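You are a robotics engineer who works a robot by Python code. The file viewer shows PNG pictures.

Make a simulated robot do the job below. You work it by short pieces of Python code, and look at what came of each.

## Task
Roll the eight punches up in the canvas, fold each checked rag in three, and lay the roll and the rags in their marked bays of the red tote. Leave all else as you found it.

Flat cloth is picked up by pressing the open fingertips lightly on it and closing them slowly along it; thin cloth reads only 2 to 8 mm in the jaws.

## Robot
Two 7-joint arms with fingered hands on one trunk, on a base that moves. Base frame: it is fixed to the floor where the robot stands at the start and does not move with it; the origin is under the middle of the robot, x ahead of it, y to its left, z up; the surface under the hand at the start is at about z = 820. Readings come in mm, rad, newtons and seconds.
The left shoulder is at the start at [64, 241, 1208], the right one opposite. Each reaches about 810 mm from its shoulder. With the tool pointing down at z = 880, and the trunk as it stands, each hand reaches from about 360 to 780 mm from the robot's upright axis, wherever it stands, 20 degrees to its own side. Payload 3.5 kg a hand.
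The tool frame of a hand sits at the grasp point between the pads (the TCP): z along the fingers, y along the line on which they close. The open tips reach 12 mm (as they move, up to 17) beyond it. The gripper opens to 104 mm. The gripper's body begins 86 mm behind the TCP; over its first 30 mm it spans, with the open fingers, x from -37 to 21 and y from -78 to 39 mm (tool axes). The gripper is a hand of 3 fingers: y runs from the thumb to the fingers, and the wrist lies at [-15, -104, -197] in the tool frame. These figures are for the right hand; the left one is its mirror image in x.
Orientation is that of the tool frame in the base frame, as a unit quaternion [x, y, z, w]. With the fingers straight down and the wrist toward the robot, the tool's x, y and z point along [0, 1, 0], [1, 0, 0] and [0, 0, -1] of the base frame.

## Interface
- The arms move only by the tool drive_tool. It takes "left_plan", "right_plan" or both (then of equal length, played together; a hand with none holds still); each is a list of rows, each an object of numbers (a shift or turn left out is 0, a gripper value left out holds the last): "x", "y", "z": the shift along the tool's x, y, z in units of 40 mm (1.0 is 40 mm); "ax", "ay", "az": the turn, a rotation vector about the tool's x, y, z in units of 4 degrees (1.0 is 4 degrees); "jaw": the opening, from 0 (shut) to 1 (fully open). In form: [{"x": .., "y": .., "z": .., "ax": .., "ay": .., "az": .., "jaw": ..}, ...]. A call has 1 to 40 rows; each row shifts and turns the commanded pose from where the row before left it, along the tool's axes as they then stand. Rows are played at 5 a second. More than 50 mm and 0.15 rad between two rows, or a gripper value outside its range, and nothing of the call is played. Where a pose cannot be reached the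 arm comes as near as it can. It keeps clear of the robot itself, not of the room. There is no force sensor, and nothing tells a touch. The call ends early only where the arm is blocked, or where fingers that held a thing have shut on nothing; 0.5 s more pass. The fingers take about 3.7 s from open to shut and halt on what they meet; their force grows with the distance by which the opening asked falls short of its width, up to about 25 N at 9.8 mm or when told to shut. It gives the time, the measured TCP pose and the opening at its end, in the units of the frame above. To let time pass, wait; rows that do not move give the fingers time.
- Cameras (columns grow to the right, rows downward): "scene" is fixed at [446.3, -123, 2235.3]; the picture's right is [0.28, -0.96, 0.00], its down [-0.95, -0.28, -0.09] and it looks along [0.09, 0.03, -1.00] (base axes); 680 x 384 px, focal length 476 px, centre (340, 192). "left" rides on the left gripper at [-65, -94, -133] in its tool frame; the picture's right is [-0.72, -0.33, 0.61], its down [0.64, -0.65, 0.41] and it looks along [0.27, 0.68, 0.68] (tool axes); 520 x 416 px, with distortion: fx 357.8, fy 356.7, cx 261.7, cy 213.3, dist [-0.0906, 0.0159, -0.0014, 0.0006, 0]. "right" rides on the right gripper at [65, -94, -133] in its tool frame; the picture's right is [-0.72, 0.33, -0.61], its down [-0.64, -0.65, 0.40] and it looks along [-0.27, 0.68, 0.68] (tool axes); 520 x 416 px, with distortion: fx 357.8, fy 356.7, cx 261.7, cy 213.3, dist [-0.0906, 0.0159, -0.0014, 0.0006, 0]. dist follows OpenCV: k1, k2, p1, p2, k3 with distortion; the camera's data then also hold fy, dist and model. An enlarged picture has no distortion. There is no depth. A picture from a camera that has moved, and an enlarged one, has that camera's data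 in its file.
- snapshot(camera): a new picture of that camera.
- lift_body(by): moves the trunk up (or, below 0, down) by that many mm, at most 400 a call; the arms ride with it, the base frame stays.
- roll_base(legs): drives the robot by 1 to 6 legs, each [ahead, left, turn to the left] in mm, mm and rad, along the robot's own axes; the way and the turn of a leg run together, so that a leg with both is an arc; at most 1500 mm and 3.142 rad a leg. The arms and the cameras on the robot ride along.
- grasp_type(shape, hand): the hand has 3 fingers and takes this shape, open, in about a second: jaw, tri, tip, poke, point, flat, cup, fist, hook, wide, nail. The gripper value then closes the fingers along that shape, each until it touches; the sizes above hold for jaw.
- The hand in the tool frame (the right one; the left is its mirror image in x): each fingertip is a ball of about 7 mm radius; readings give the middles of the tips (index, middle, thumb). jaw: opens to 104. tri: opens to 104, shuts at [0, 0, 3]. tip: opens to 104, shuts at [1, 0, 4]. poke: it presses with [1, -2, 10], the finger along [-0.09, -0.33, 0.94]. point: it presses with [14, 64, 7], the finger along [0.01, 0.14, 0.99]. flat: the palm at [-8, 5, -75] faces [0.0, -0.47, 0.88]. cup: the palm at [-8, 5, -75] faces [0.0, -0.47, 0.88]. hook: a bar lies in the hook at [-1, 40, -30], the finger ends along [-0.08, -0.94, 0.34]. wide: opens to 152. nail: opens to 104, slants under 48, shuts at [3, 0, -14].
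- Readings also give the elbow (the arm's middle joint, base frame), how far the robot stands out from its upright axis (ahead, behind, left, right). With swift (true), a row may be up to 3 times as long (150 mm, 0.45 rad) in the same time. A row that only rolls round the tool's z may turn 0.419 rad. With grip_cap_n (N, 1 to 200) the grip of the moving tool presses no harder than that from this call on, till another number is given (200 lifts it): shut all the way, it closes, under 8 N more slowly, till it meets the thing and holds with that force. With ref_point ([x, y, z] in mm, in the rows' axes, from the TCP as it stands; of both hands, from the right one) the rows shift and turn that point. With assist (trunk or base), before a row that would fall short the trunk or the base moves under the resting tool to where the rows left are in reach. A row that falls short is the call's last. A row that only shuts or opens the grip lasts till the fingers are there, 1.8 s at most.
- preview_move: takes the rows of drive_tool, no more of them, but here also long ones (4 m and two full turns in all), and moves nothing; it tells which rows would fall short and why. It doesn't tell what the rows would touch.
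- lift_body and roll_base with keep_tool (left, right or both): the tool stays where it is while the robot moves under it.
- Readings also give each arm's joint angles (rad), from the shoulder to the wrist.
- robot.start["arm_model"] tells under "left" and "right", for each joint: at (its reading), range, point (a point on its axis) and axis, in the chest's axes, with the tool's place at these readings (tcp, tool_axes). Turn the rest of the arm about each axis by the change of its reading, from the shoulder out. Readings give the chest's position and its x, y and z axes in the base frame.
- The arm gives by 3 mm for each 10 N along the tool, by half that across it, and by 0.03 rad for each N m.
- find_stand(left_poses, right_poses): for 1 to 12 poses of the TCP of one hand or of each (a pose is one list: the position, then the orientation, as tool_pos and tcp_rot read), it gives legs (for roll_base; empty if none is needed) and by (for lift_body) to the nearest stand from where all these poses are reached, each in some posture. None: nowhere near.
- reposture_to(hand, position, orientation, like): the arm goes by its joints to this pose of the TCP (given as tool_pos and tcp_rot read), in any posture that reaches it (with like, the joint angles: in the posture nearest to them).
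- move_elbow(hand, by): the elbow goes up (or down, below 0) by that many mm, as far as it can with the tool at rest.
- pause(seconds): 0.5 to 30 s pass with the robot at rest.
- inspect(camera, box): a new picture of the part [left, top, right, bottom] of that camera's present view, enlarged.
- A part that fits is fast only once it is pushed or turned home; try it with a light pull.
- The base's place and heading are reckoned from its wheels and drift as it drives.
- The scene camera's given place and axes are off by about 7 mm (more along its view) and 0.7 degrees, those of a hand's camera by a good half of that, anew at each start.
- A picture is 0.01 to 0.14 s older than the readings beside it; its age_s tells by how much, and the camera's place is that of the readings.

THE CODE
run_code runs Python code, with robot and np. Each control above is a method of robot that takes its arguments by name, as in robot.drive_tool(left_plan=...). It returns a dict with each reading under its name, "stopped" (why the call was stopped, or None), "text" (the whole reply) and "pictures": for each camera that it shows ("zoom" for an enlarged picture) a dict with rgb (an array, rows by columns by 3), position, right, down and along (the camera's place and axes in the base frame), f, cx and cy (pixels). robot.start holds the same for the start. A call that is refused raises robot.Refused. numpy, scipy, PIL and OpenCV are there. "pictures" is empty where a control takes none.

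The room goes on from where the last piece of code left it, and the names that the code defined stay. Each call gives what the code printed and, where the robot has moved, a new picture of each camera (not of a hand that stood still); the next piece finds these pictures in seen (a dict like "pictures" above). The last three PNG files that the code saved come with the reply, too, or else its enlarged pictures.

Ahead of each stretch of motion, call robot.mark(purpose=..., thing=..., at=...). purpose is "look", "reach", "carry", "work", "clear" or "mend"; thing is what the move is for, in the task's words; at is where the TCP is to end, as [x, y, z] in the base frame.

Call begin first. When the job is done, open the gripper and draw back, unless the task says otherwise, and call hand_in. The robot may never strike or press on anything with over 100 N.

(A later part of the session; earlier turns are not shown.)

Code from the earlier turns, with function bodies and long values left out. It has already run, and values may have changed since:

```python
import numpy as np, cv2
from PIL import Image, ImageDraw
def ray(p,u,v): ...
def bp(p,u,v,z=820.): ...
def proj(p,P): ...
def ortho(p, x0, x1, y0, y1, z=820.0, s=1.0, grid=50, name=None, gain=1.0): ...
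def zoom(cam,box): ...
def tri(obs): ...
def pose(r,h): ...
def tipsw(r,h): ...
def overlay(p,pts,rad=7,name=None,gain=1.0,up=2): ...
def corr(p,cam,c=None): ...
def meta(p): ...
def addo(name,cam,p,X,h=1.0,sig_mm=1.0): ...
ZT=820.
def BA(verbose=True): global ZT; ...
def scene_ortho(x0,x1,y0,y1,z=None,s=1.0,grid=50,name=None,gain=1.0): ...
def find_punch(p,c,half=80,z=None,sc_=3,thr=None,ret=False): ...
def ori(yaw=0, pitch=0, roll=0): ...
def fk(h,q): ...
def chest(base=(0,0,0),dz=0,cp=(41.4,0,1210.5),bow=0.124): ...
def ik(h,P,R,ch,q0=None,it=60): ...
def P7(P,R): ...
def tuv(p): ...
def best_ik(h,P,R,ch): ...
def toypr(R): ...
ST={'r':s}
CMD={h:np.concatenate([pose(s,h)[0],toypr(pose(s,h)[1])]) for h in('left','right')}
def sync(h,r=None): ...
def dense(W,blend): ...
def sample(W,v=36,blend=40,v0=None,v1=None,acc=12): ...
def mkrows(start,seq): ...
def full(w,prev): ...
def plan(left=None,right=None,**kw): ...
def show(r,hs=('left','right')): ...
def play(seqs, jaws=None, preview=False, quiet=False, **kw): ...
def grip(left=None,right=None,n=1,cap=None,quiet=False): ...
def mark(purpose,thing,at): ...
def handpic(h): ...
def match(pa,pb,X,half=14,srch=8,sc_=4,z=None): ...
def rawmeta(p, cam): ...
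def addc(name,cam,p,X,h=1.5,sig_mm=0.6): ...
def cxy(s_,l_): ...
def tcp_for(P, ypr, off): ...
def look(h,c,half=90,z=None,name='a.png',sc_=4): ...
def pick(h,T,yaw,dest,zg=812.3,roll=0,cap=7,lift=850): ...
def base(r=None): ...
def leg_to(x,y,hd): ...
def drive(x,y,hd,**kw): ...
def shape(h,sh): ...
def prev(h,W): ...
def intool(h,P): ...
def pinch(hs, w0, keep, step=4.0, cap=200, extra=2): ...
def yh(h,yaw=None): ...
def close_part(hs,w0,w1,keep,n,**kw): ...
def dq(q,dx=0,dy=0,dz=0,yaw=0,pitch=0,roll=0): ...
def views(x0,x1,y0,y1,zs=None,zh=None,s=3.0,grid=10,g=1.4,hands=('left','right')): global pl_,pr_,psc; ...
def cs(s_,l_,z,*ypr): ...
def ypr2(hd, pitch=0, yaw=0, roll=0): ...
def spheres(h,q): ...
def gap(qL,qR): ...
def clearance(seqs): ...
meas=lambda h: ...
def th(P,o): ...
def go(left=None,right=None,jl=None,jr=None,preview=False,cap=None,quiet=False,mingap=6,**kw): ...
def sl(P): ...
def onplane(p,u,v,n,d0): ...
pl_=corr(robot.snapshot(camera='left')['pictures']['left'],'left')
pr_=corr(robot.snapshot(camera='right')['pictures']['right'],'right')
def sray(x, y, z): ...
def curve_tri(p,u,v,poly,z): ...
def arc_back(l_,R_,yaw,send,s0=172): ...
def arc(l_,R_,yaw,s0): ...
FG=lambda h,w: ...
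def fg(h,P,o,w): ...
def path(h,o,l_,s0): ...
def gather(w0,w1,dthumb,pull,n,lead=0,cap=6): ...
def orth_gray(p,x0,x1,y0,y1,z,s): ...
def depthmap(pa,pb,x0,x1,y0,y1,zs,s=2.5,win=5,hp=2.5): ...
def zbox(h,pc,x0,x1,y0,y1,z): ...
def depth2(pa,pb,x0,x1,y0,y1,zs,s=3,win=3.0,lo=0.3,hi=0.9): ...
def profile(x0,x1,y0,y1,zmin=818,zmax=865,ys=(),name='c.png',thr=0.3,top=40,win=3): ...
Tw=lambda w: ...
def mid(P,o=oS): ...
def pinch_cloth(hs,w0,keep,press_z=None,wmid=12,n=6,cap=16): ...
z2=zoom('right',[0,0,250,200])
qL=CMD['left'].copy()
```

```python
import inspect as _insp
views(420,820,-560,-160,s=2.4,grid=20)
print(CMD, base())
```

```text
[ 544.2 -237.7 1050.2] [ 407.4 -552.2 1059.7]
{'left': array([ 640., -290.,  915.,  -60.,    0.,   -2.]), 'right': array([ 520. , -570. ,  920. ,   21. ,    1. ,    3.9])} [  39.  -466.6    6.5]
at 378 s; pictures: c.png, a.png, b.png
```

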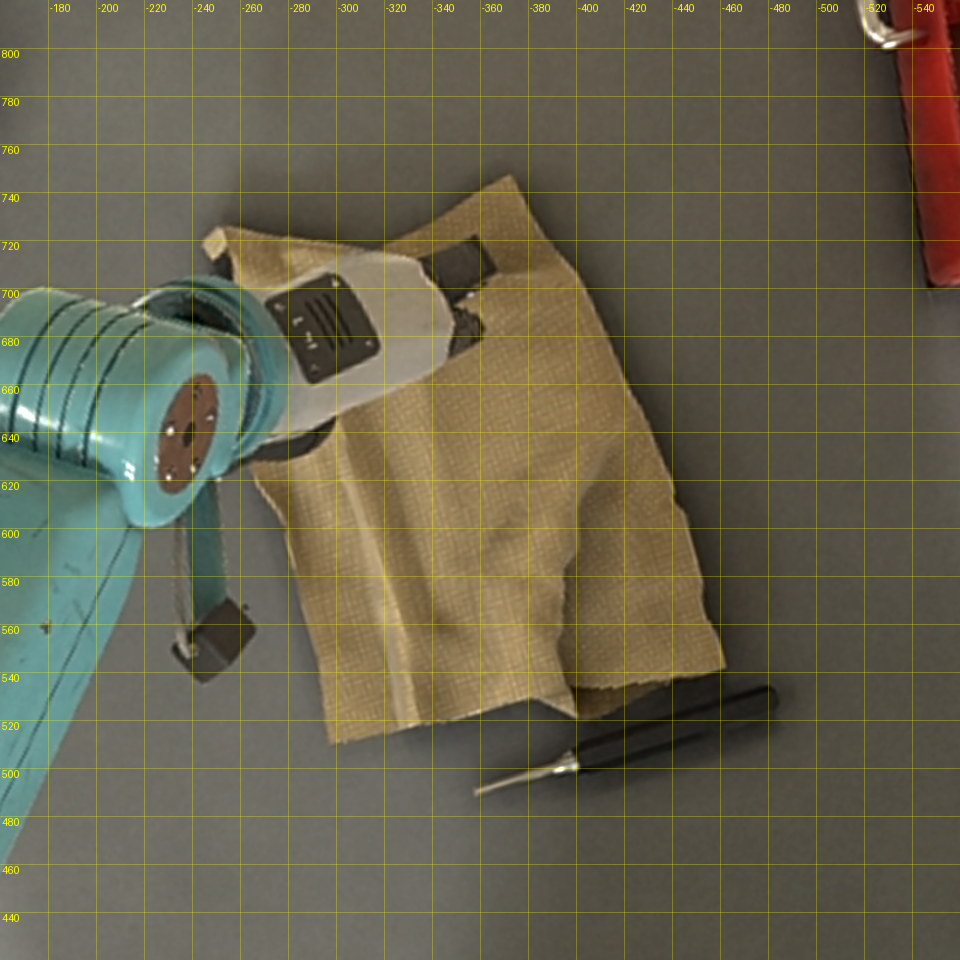

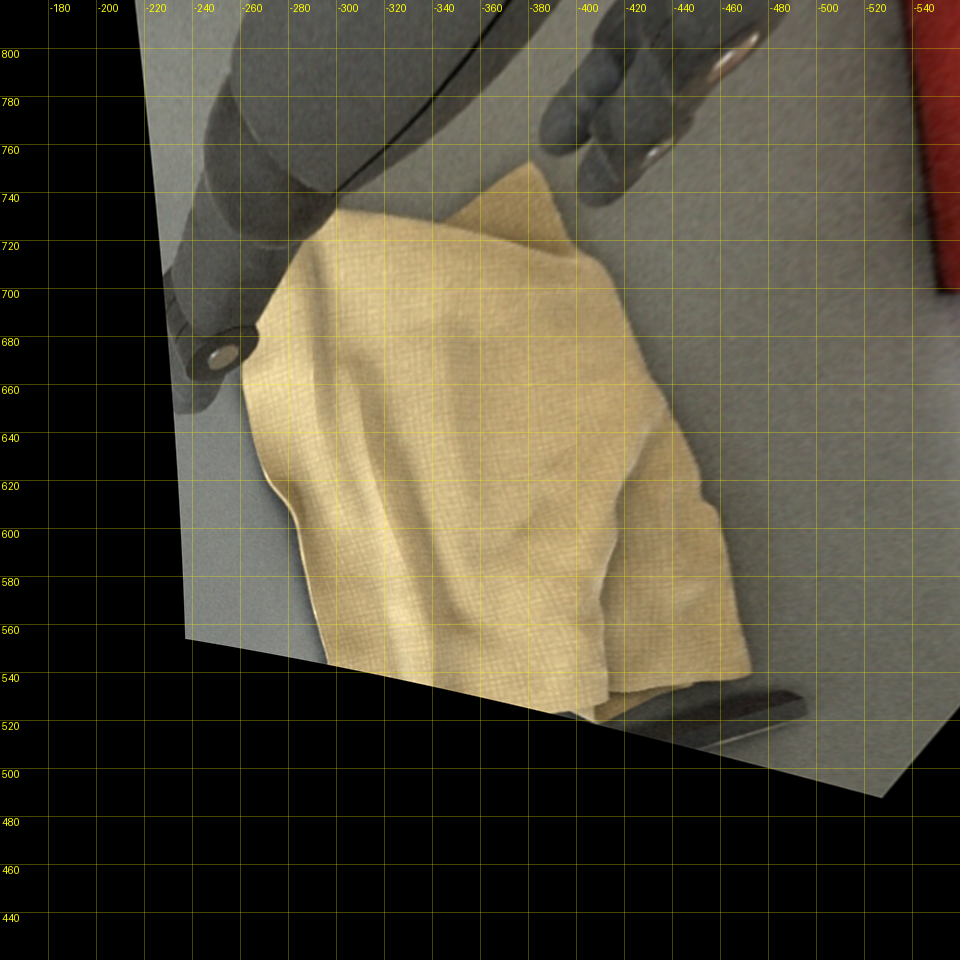

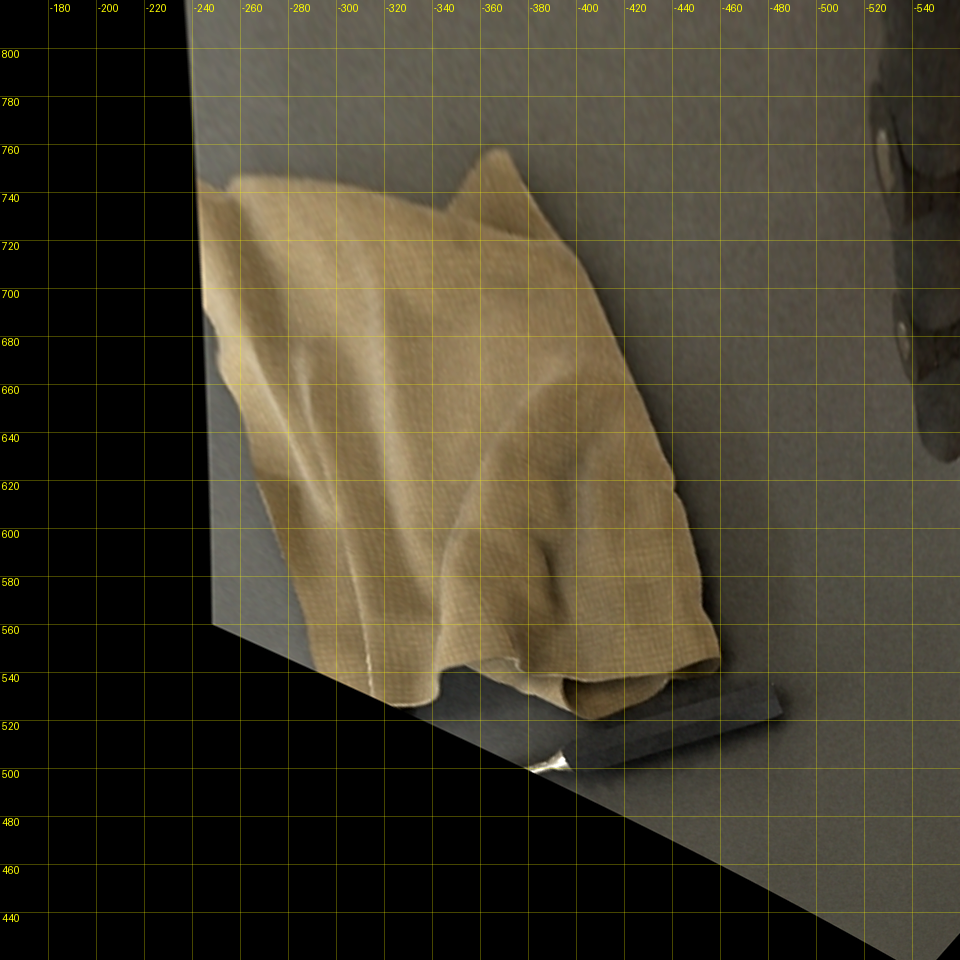

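```python
mark('mend','canvas with the punches',(631,-386,834))
go(left=[(631,-386,875,-68,0,0),(631,-386,834.5)],v=30,blend=20,v1=4)
print(ST['r']['left_fingertips'])
views(480,800,-520,-200,s=3,grid=20,zh=ZT+10)
```

```text
L t 380.3 pos [ 631.9 -385.4  834.8] ypr [-67.9  -0.1   0. ] err [0.9 0.6 0.3] w 97.2 el [359.0, -177.0, 1108.0] q [1.35, 0.12, -1.53, 0.72, 1.86, -0.86, -0.93]
[[-6.2, 57.2, 2.7], [10.8, 59.2, 3.7], [0.2, -59.3, 0.6]]
[ 538.6 -322.3  967.6] [ 407.3 -552.2 1059.7]
at 381 s; pictures: scene, left, c.png, a.png, b.png
```

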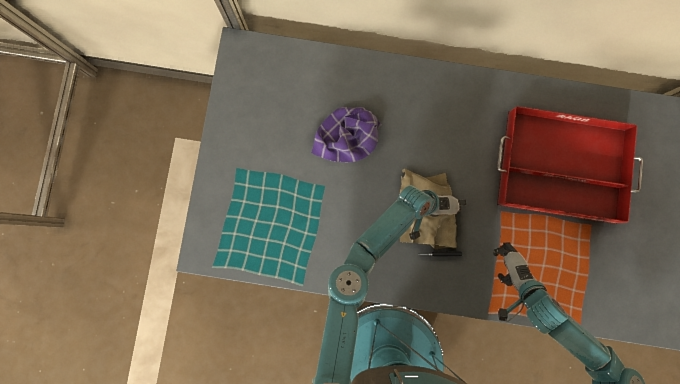

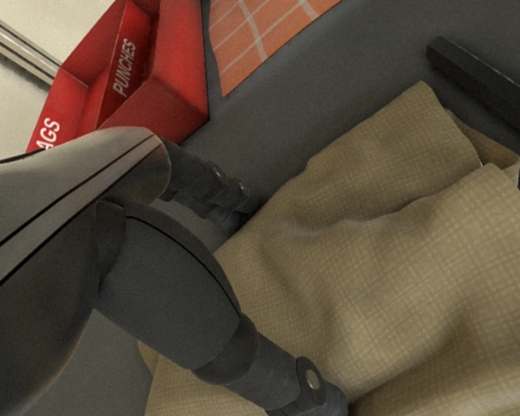

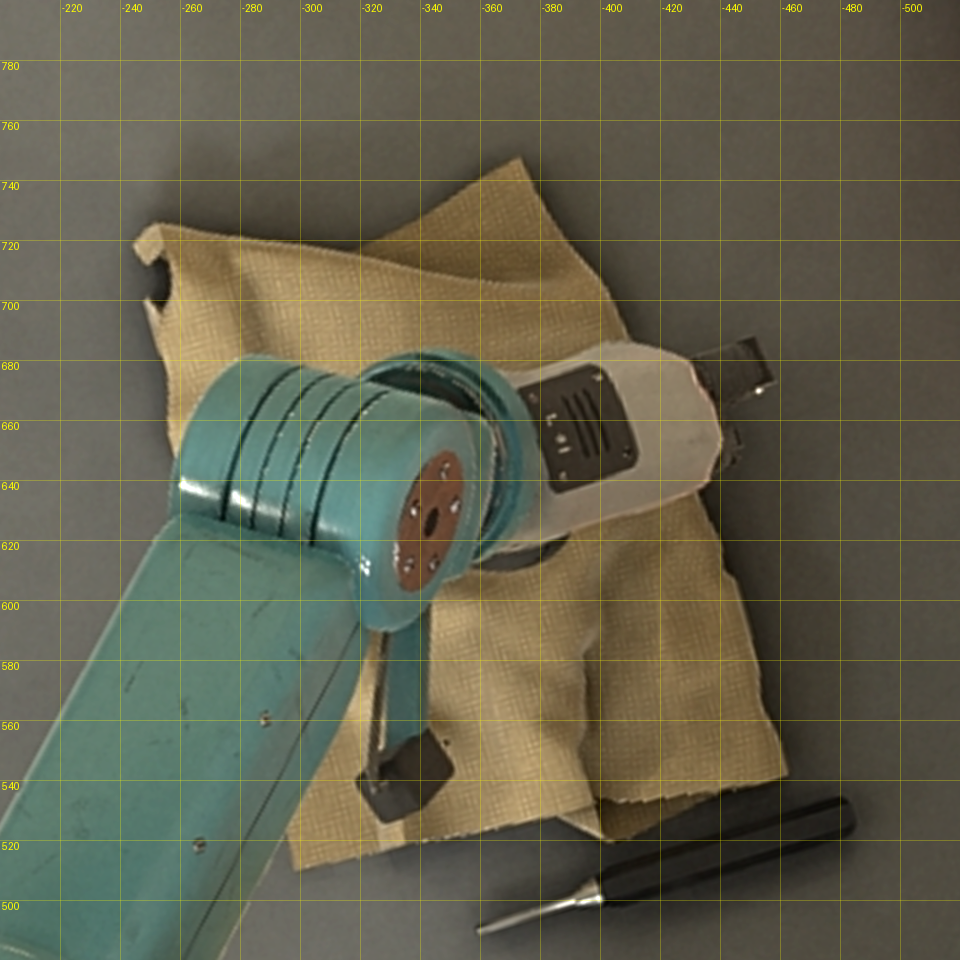

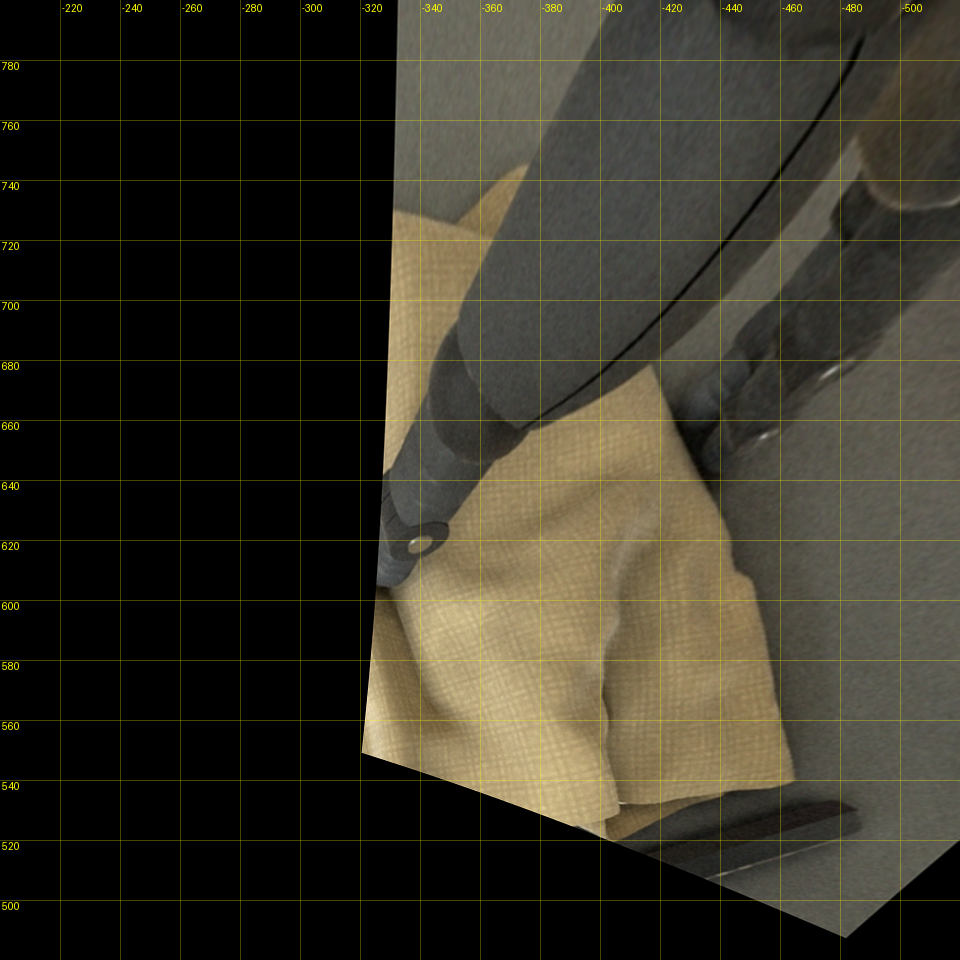

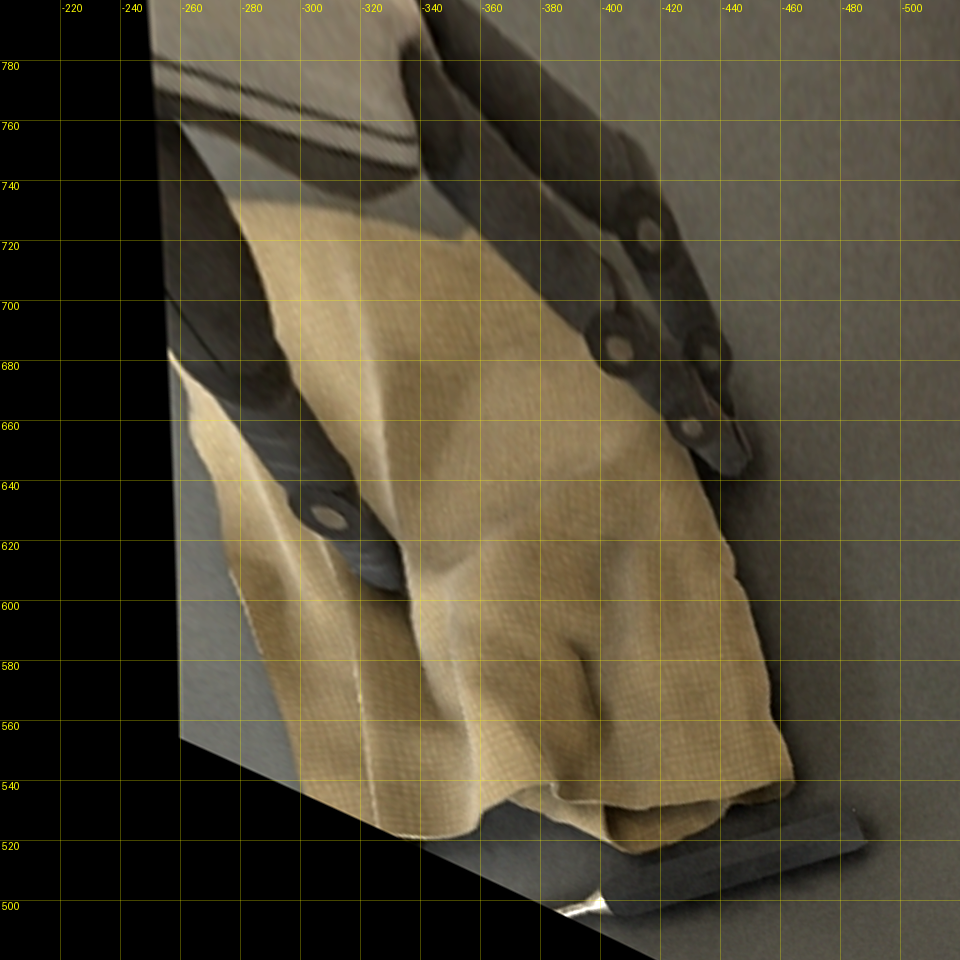

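```python
r=grip(left=0,cap=12)
print(r['left_fingertips'])
views(480,800,-520,-200,s=2.5,grid=20,zh=ZT+10)
```

```text
L t 385.2 pos [ 632.1 -385.4  836.3] ypr [-67.9   0.    0.1] err [1.1 0.6 1.8] w 83.6 el [359.0, -176.0, 1109.0] q [1.35, 0.12, -1.53, 0.73, 1.86, -0.86, -0.92]
[[-5.1, 49.0, 6.3], [11.7, 47.3, 3.8], [-0.6, -42.1, 3.4]]
[ 538.4 -321.9  968.7] [ 407.1 -552.1 1059.8]
at 385 s; pictures: scene, left, c.png, a.png, b.png
```

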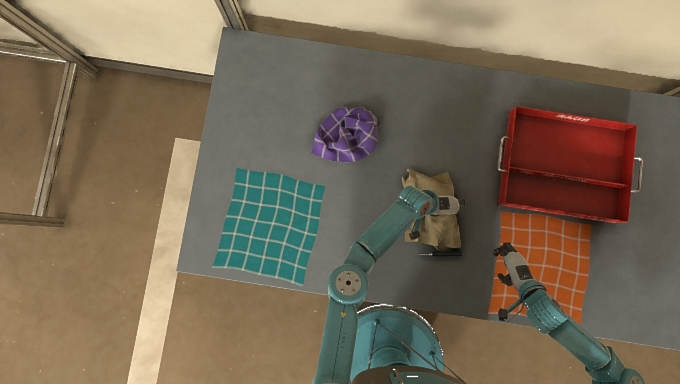

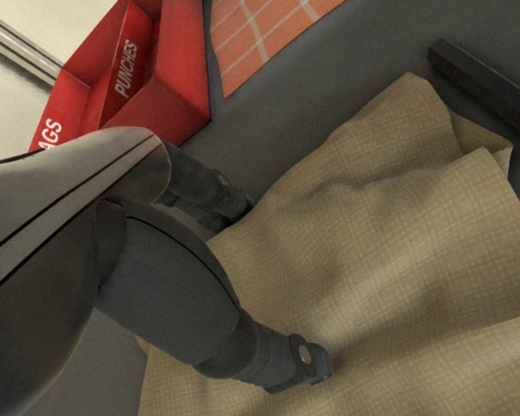

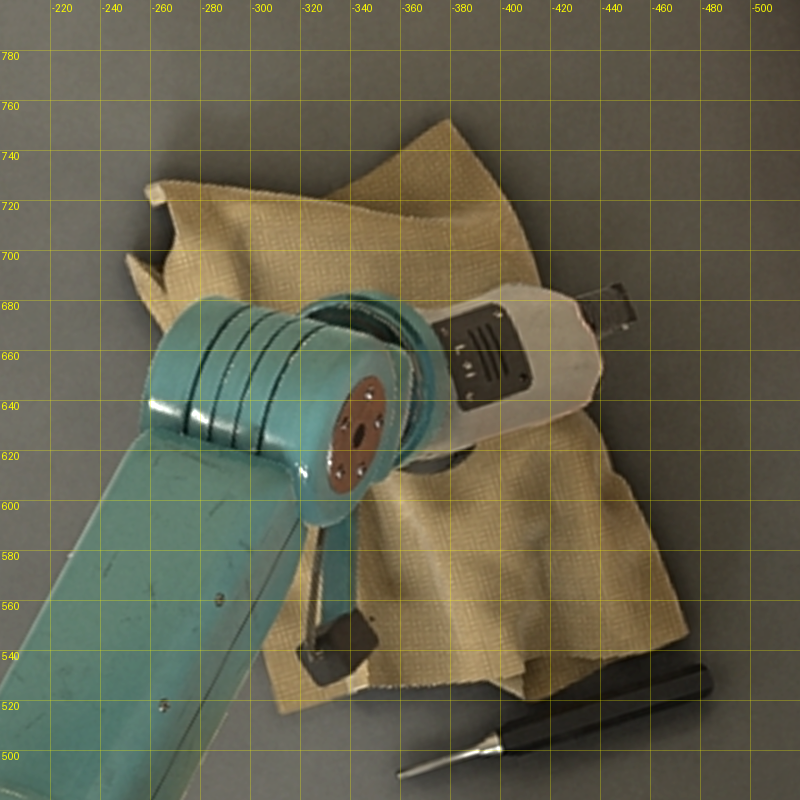

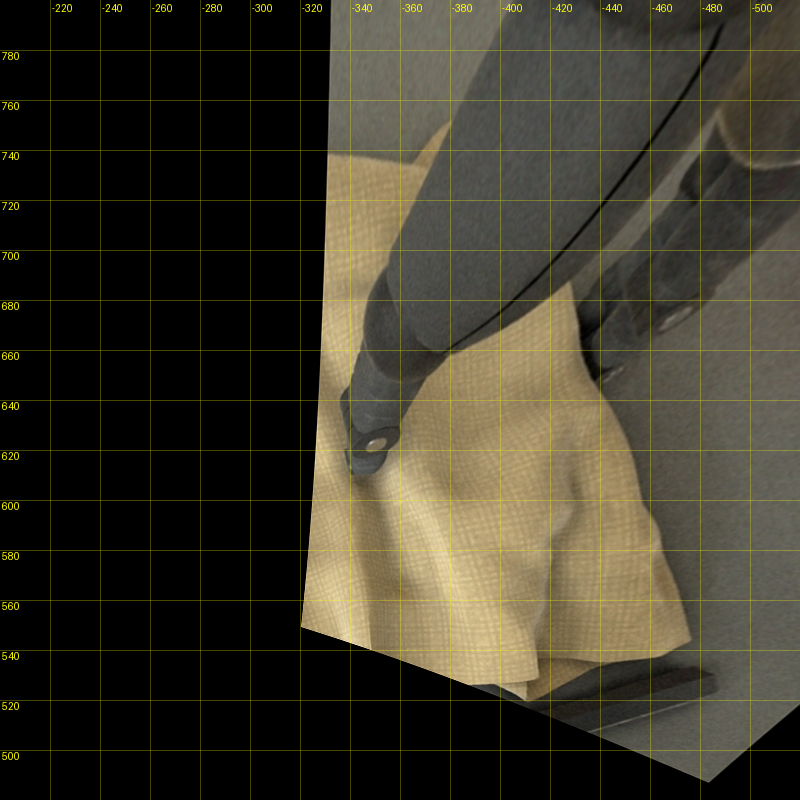

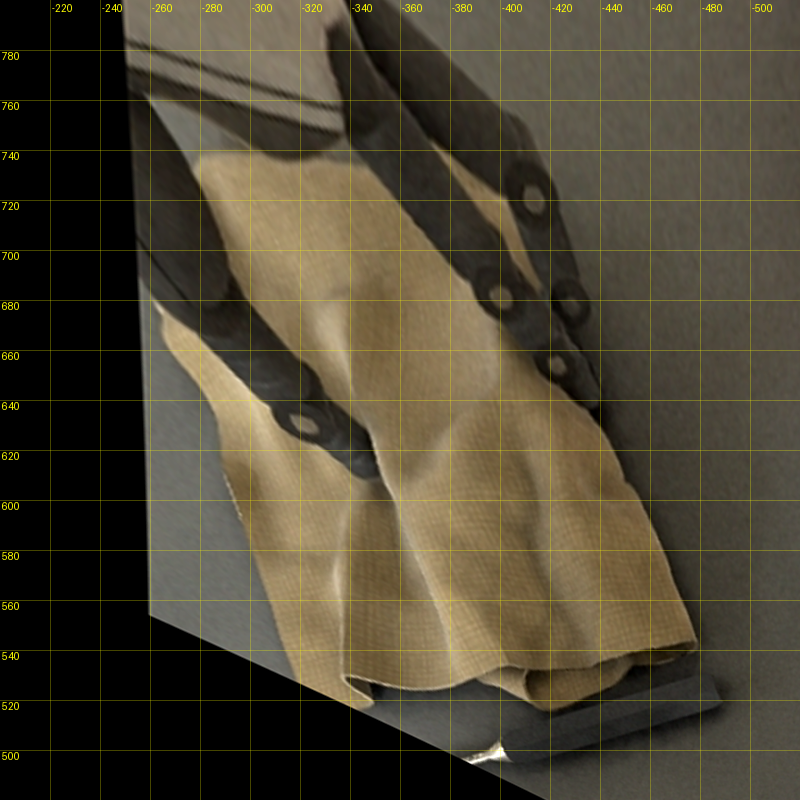

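```python
mark('mend','canvas with the punches',(695,-330,835))
go(left=[(660,-378,834.8,-48),(682,-356,834.8,-23),(695,-330,834.8,0)],v=9,blend=25,v0=3,v1=4)
print(ST['r']['left_fingertips'])
views(480,800,-520,-180,s=2.5,grid=20,zh=ZT+10)
```

```text
L t 393.3 pos [ 696.1 -331.7  837.5] ypr [-0.3 -0.1  0.1] err [ 1.1 -1.7  2.7] w 71.8 el [371.0, -187.0, 1147.0] q [1.52, 0.08, -1.99, 0.83, 1.14, -0.69, 1.02]
[[-5.5, 46.3, 4.6], [11.2, 42.0, 4.0], [-1.6, -40.8, 3.0]]
[ 602.9 -395.2  970.1] [ 407.  -552.4 1059.8]
at 393 s; pictures: scene, left, c.png, a.png, b.png
```

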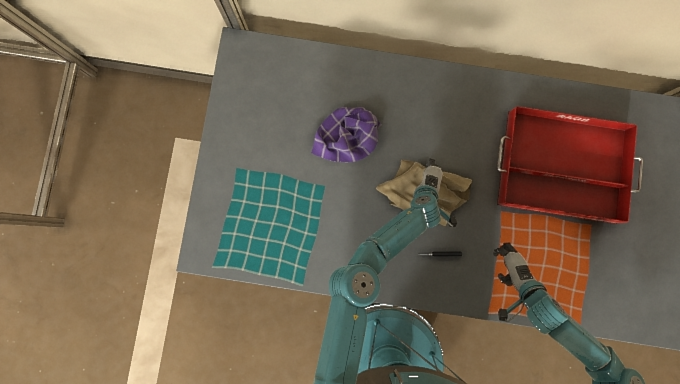

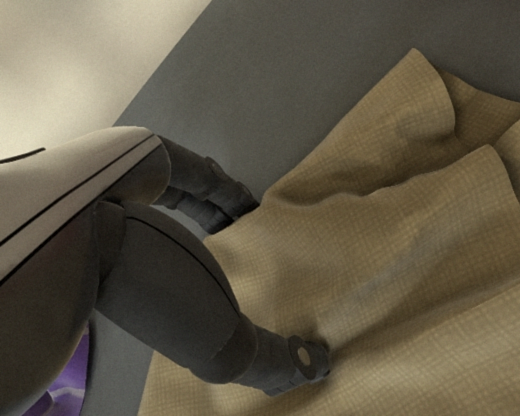

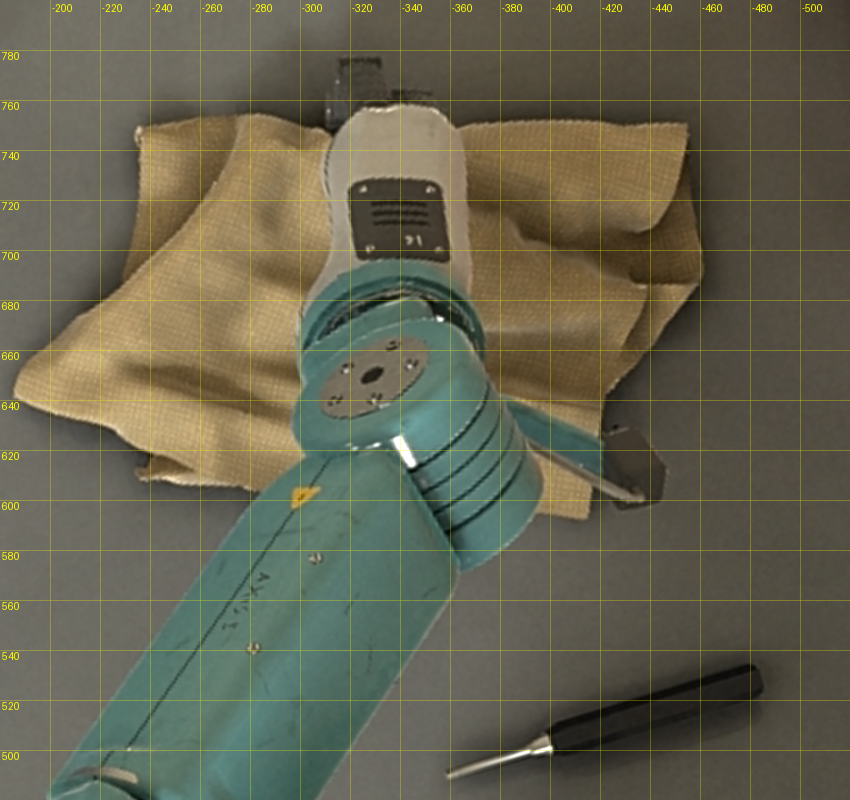

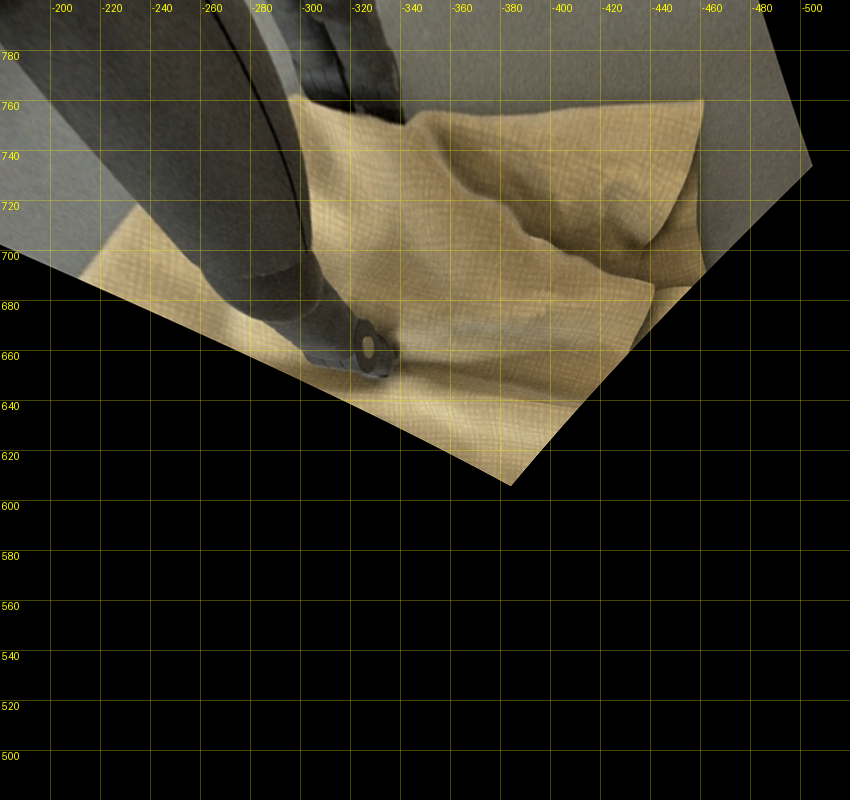

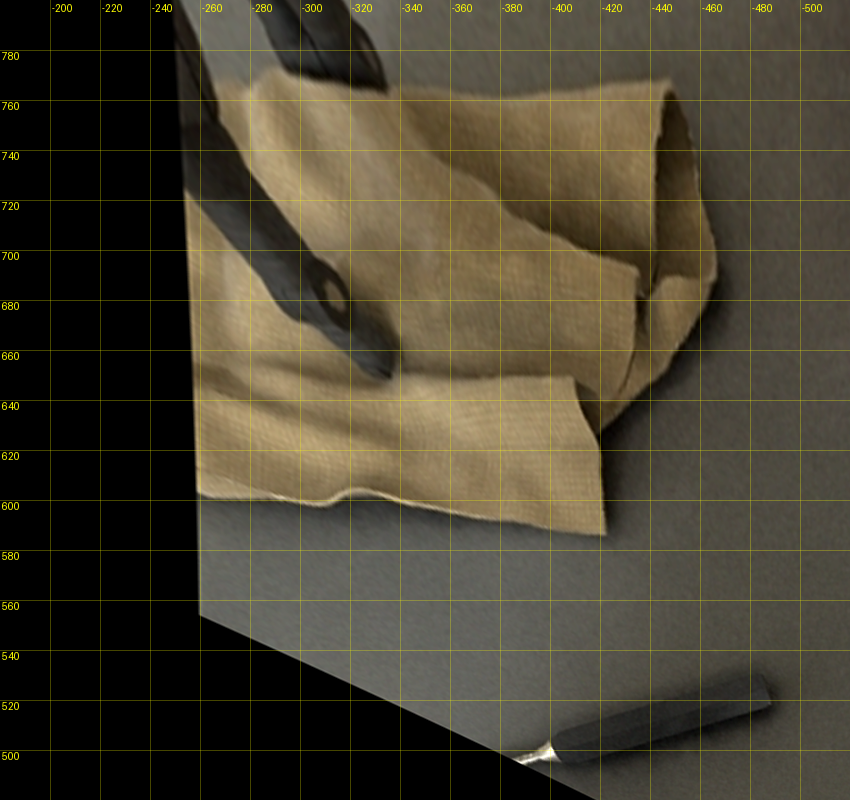

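```python
mark('clear','canvas',(625,-255,905))
grip(left=92,quiet=True)
go(left=[(695,-330,880),(625,-255,905,-12,0,0)],v=32,blend=25)
mark('reach','canvas tail',(625,-255,905))
drive(185,-335,1,keep_tool='left')
views(540,800,-500,-160,s=2.8,grid=20,zh=ZT+5)
```

```text
L t 396.5 pos [ 626.2 -255.8  905.7] ypr [-12.3   0.2   0.1] err [ 1.2 -0.8  0.7] w 92.6 el [331.0, -53.0, 1214.0] q [1.76, 0.55, -2.03, 1.5, 1.08, -0.68, 0.97]
base [ 187.7 -332.5    0.9] uv [-138. -114.] chest [231.4, -329.7, 1212.2]
L t 401.2 pos [ 628.3 -255.7  905.6] ypr [-12.3   0.2   0.1] err [0. 0. 0.] w 92.8 el [520.0, 43.0, 1202.0] q [1.71, 0.52, -1.98, 2.15, 0.66, -1.22, 1.68]
R t 401.2 pos [ 655.7 -483.7  920.2] ypr [15.5  1.1  3.9] err [0. 0. 0.] w 45.8 el [414.0, -769.0, 1046.0] q [0.8, 0.8, -0.87, 2.18, 0.63, -1.36, 0.83]
[ 523.2 -298.2 1037.7] [ 543.6 -454.8 1059.8]
at 401 s; pictures: scene, right, left, c.png, a.png, b.png
```

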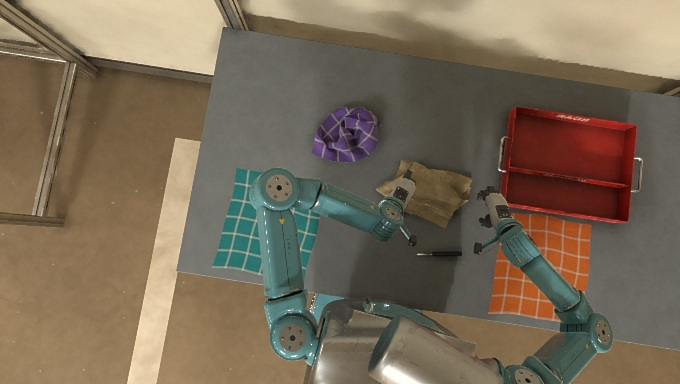

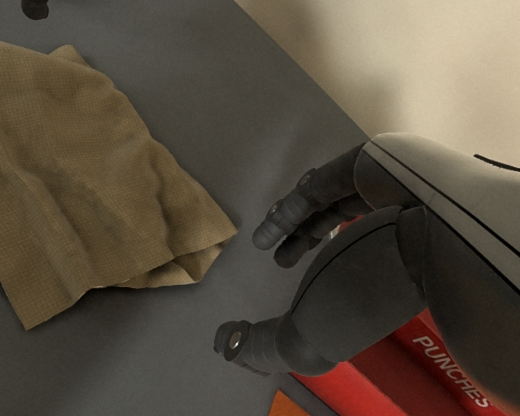

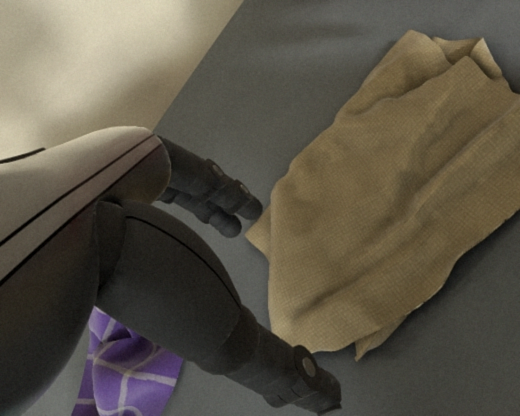

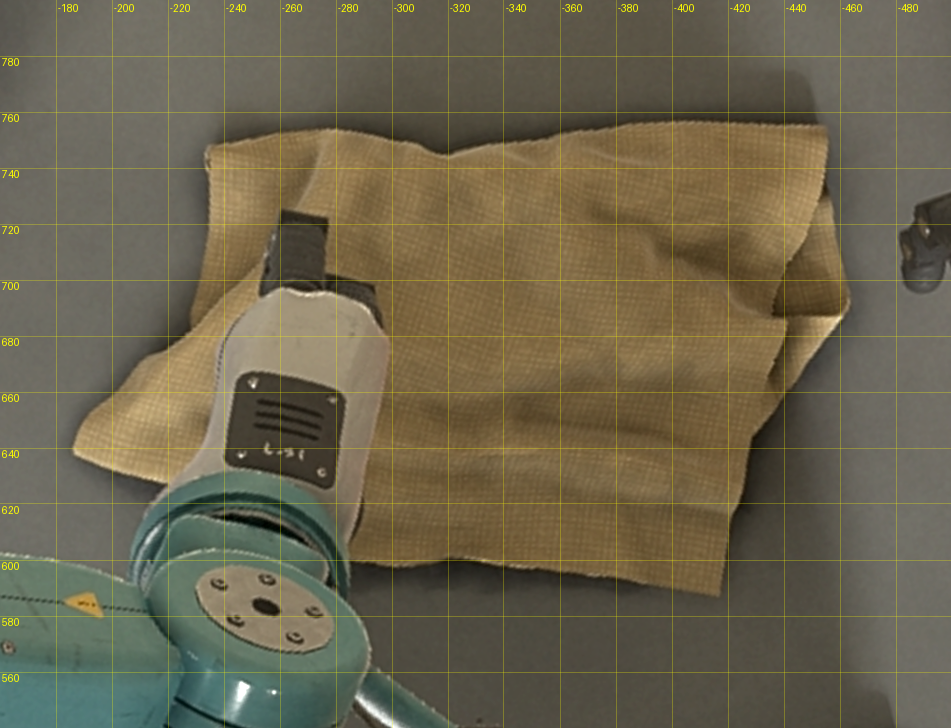

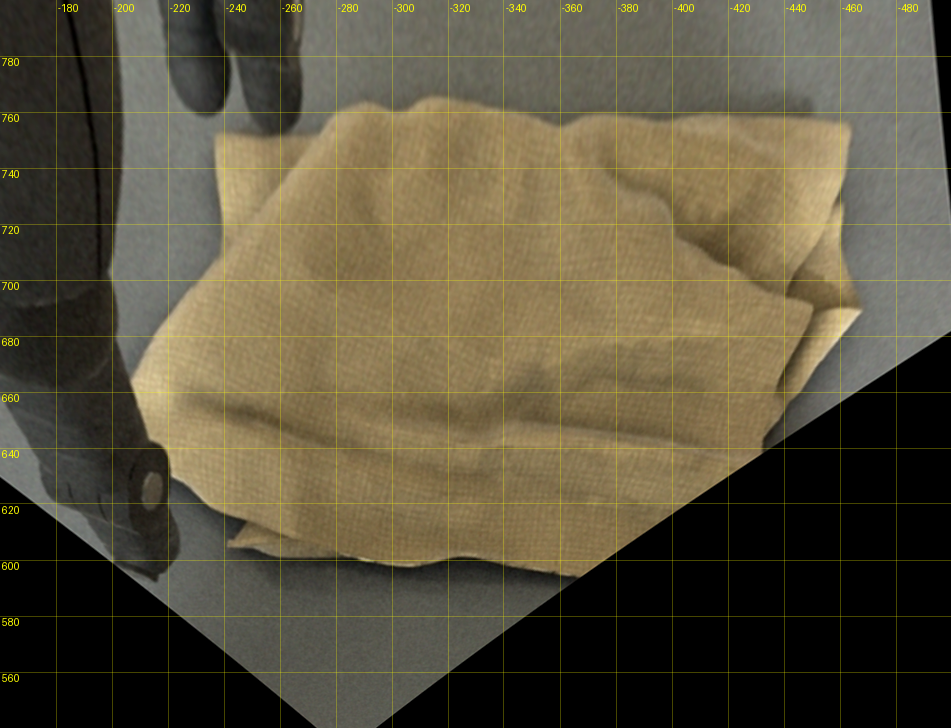

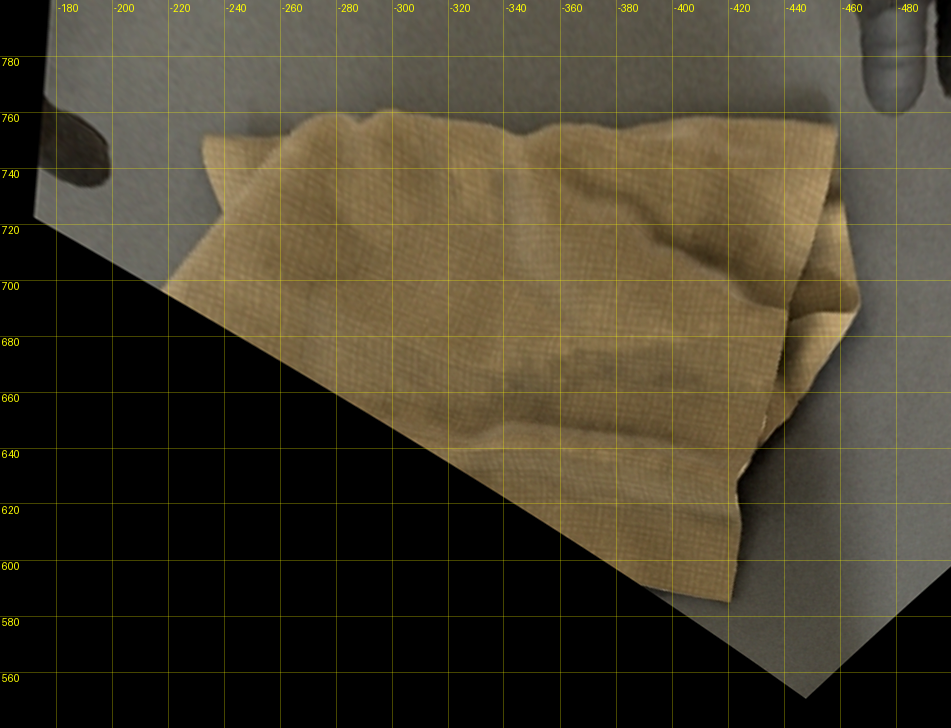

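```python
z1=zoom('left',(240,230,440,390)); Image.fromarray(np.clip(z1['rgb']*1.6,0,255).astype(np.uint8)).save('a.png')
z2=zoom('right',(0,160,260,350)); Image.fromarray(np.clip(z2['rgb']*1.8,0,255).astype(np.uint8)).save('b.png')
z3=zoom('left',(340,10,520,160)); Image.fromarray(np.clip(z3['rgb']*1.6,0,255).astype(np.uint8)).save('c.png')
```

```text
at 401 s; pictures: a.png, b.png, c.png
```

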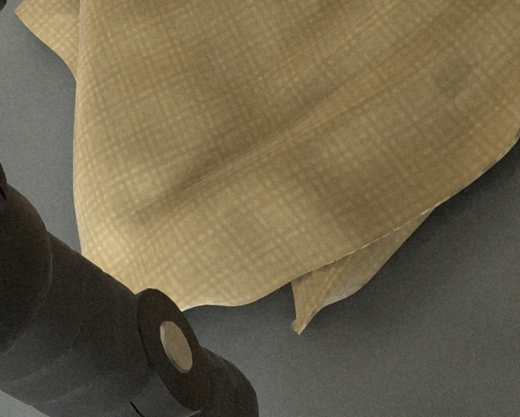

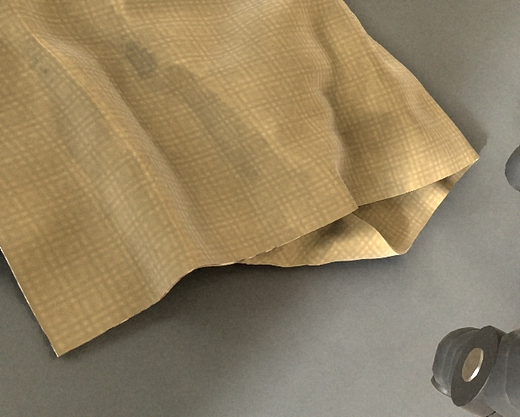

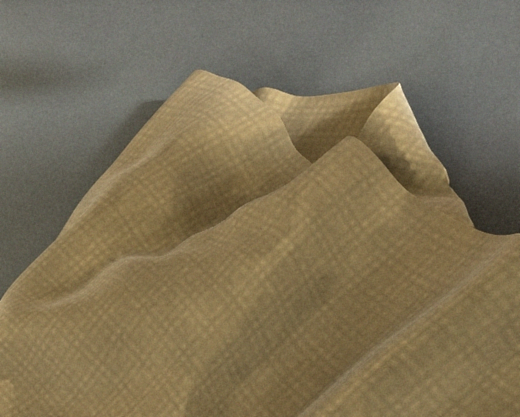

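```python
def edge_tcp(E,yaw,w,off=9,sc=(-2,-3)):
    n=np.array([np.cos(np.radians(yaw)),np.sin(np.radians(yaw))])
    return np.array(E,float)+np.array(sc)+n*(w/2+8-off)
L=edge_tcp((629.5,-210),-20,24); Rr=edge_tcp((591,-398),-4,24)
print(L,Rr)
mark('mend','canvas tail',(L[0],L[1],829.3))
go(left=[(L[0],L[1],870,-20,0,0),(L[0],L[1],845)],right=[(Rr[0],Rr[1],880,-4,0,0),(Rr[0],Rr[1],845)],jl=24,jr=24,v=14,blend=20,v1=4)
views(540,800,-500,-160,s=2.8,grid=20,zh=ZT+3)
```

```text
[ 637.8 -216.8] [ 600.  -401.8]
L t 403.8 pos [ 638.  -216.7  845.1] ypr [-20.    0.1   0.2] err [0.2 0.1 0.1] w 24.6 el [500.0, 75.0, 1174.0] q [1.61, 0.64, -2.09, 2.05, 0.48, -0.96, 1.54]
R t 403.8 pos [ 599.7 -401.3  845.5] ypr [-4.   0.1  0.1] err [-0.3  0.5  0.5] w 22.4 el [420.0, -671.0, 976.0] q [0.69, 0.44, -1.15, 2.13, 0.08, -1.74, 1.27]
[ 528.4 -245.1  977.3] [ 506.7 -327.5  982.7]
at 404 s; pictures: scene, right, left, c.png, a.png, b.png
```

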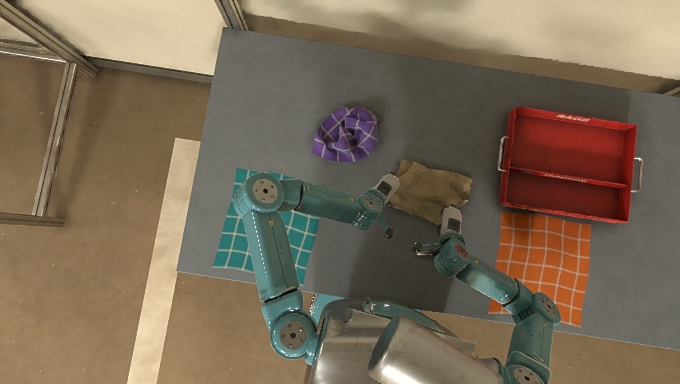

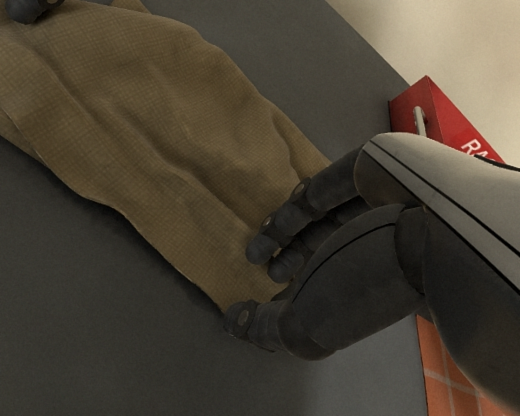

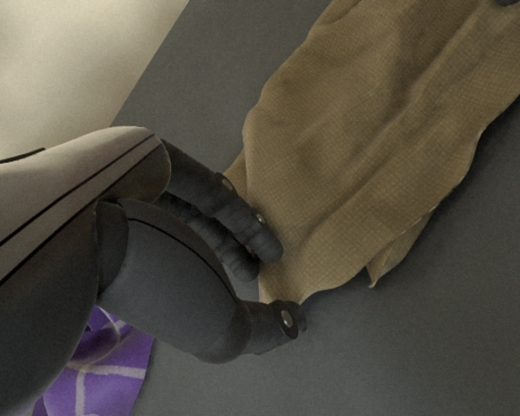

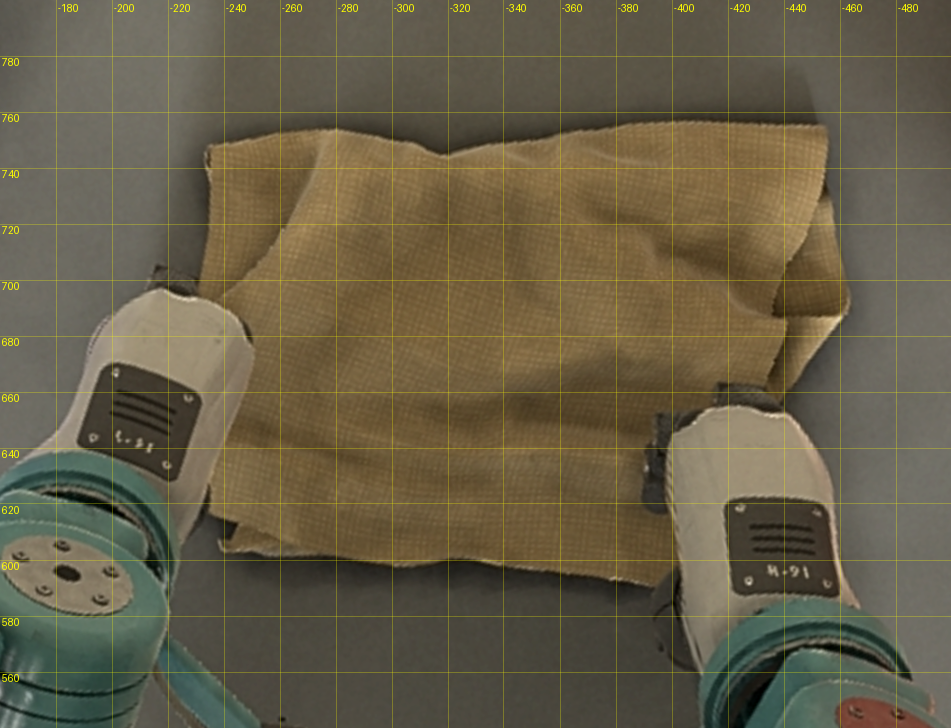

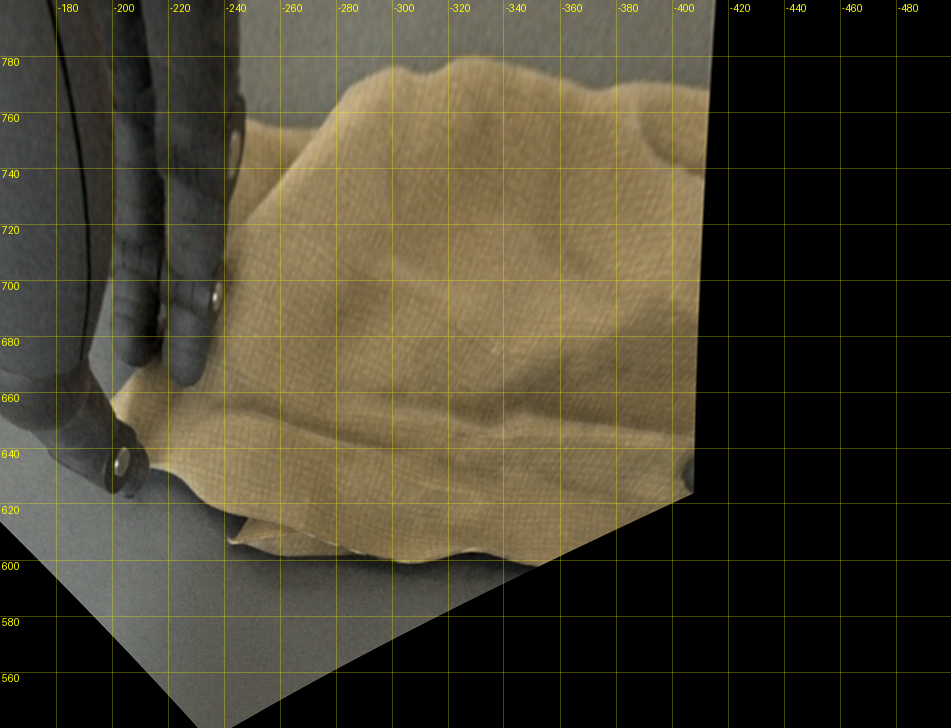

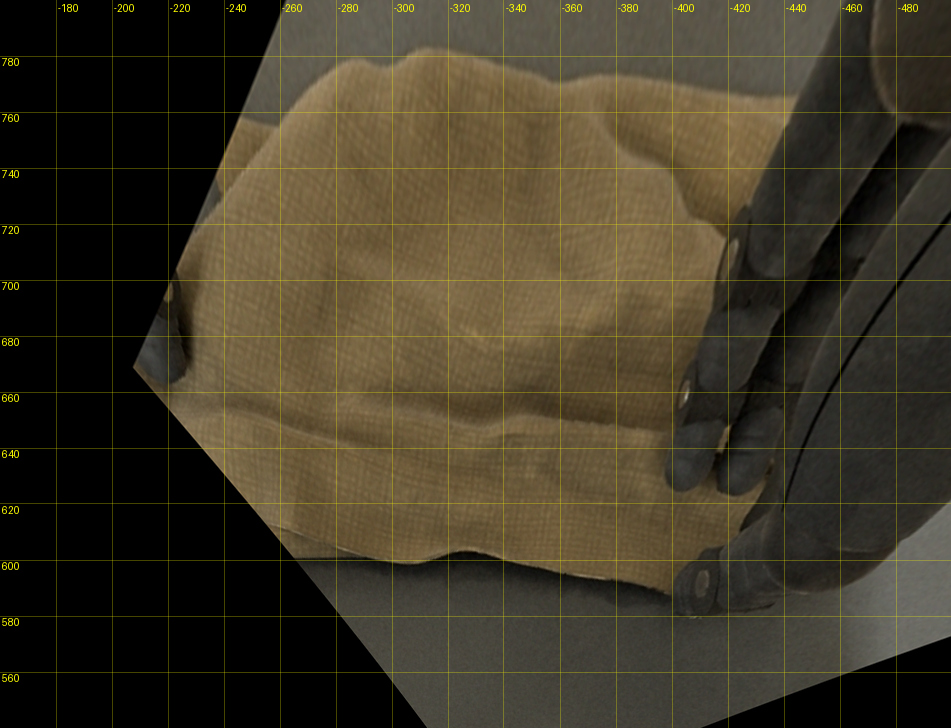

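```python
go(left=[(L[0],L[1],829.3)],right=[(Rr[0],Rr[1],829.3)],v=6,v1=2)
pinch_cloth(['left','right'],24,{'left':-1,'right':-1},n=4)
z1=zoom('left',(200,200,400,360)); Image.fromarray(np.clip(z1['rgb']*1.6,0,255).astype(np.uint8)).save('a.png')
z2=zoom('right',(130,200,330,360)); Image.fromarray(np.clip(z2['rgb']*1.8,0,255).astype(np.uint8)).save('b.png')
```

```text
L t 404.8 pos [ 638.4 -216.9  832.5] ypr [-20.    0.3   0.2] err [ 0.6 -0.1  3.2] w 25.0 el [499.0, 73.0, 1164.0] q [1.57, 0.63, -2.09, 2.02, 0.44, -0.95, 1.55]
R t 404.8 pos [ 601.1 -401.1  832.6] ypr [-4.1  0.5  0.3] err [1.1 0.7 3.3] w 22.4 el [414.0, -672.0, 974.0] q [0.67, 0.44, -1.16, 2.09, 0.06, -1.69, 1.28]
[[-6.0, 9.7, 1.9], [10.3, 9.8, 2.1], [-1.2, -4.4, 0.3]]
[[4.4, 10.7, 2.1], [-10.6, 9.8, 1.3], [0.9, -3.5, -1.3]]
L t 407.3 pos [ 632.5 -214.8  832.1] ypr [-20.    0.3   0.1] err [ 0.3 -0.1  1.3] w 6.4 el [497.0, 77.0, 1163.0] q [1.56, 0.65, -2.09, 2.05, 0.43, -0.96, 1.55]
R t 407.3 pos [ 595.  -401.3  832.2] ypr [-4.1  0.3  0.2] err [1.  0.  1.4] w 6.2 el [412.0, -672.0, 972.0] q [0.66, 0.44, -1.17, 2.11, 0.05, -1.71, 1.28]
[[-6.2, 8.8, 3.5], [11.1, 6.3, 1.3], [0.1, -4.6, 1.0]]
[[6.2, 10.1, 3.6], [-10.6, 6.8, 2.2], [0.0, -1.8, -0.2]]
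at 407 s; pictures: scene, right, left, a.png, b.png
```

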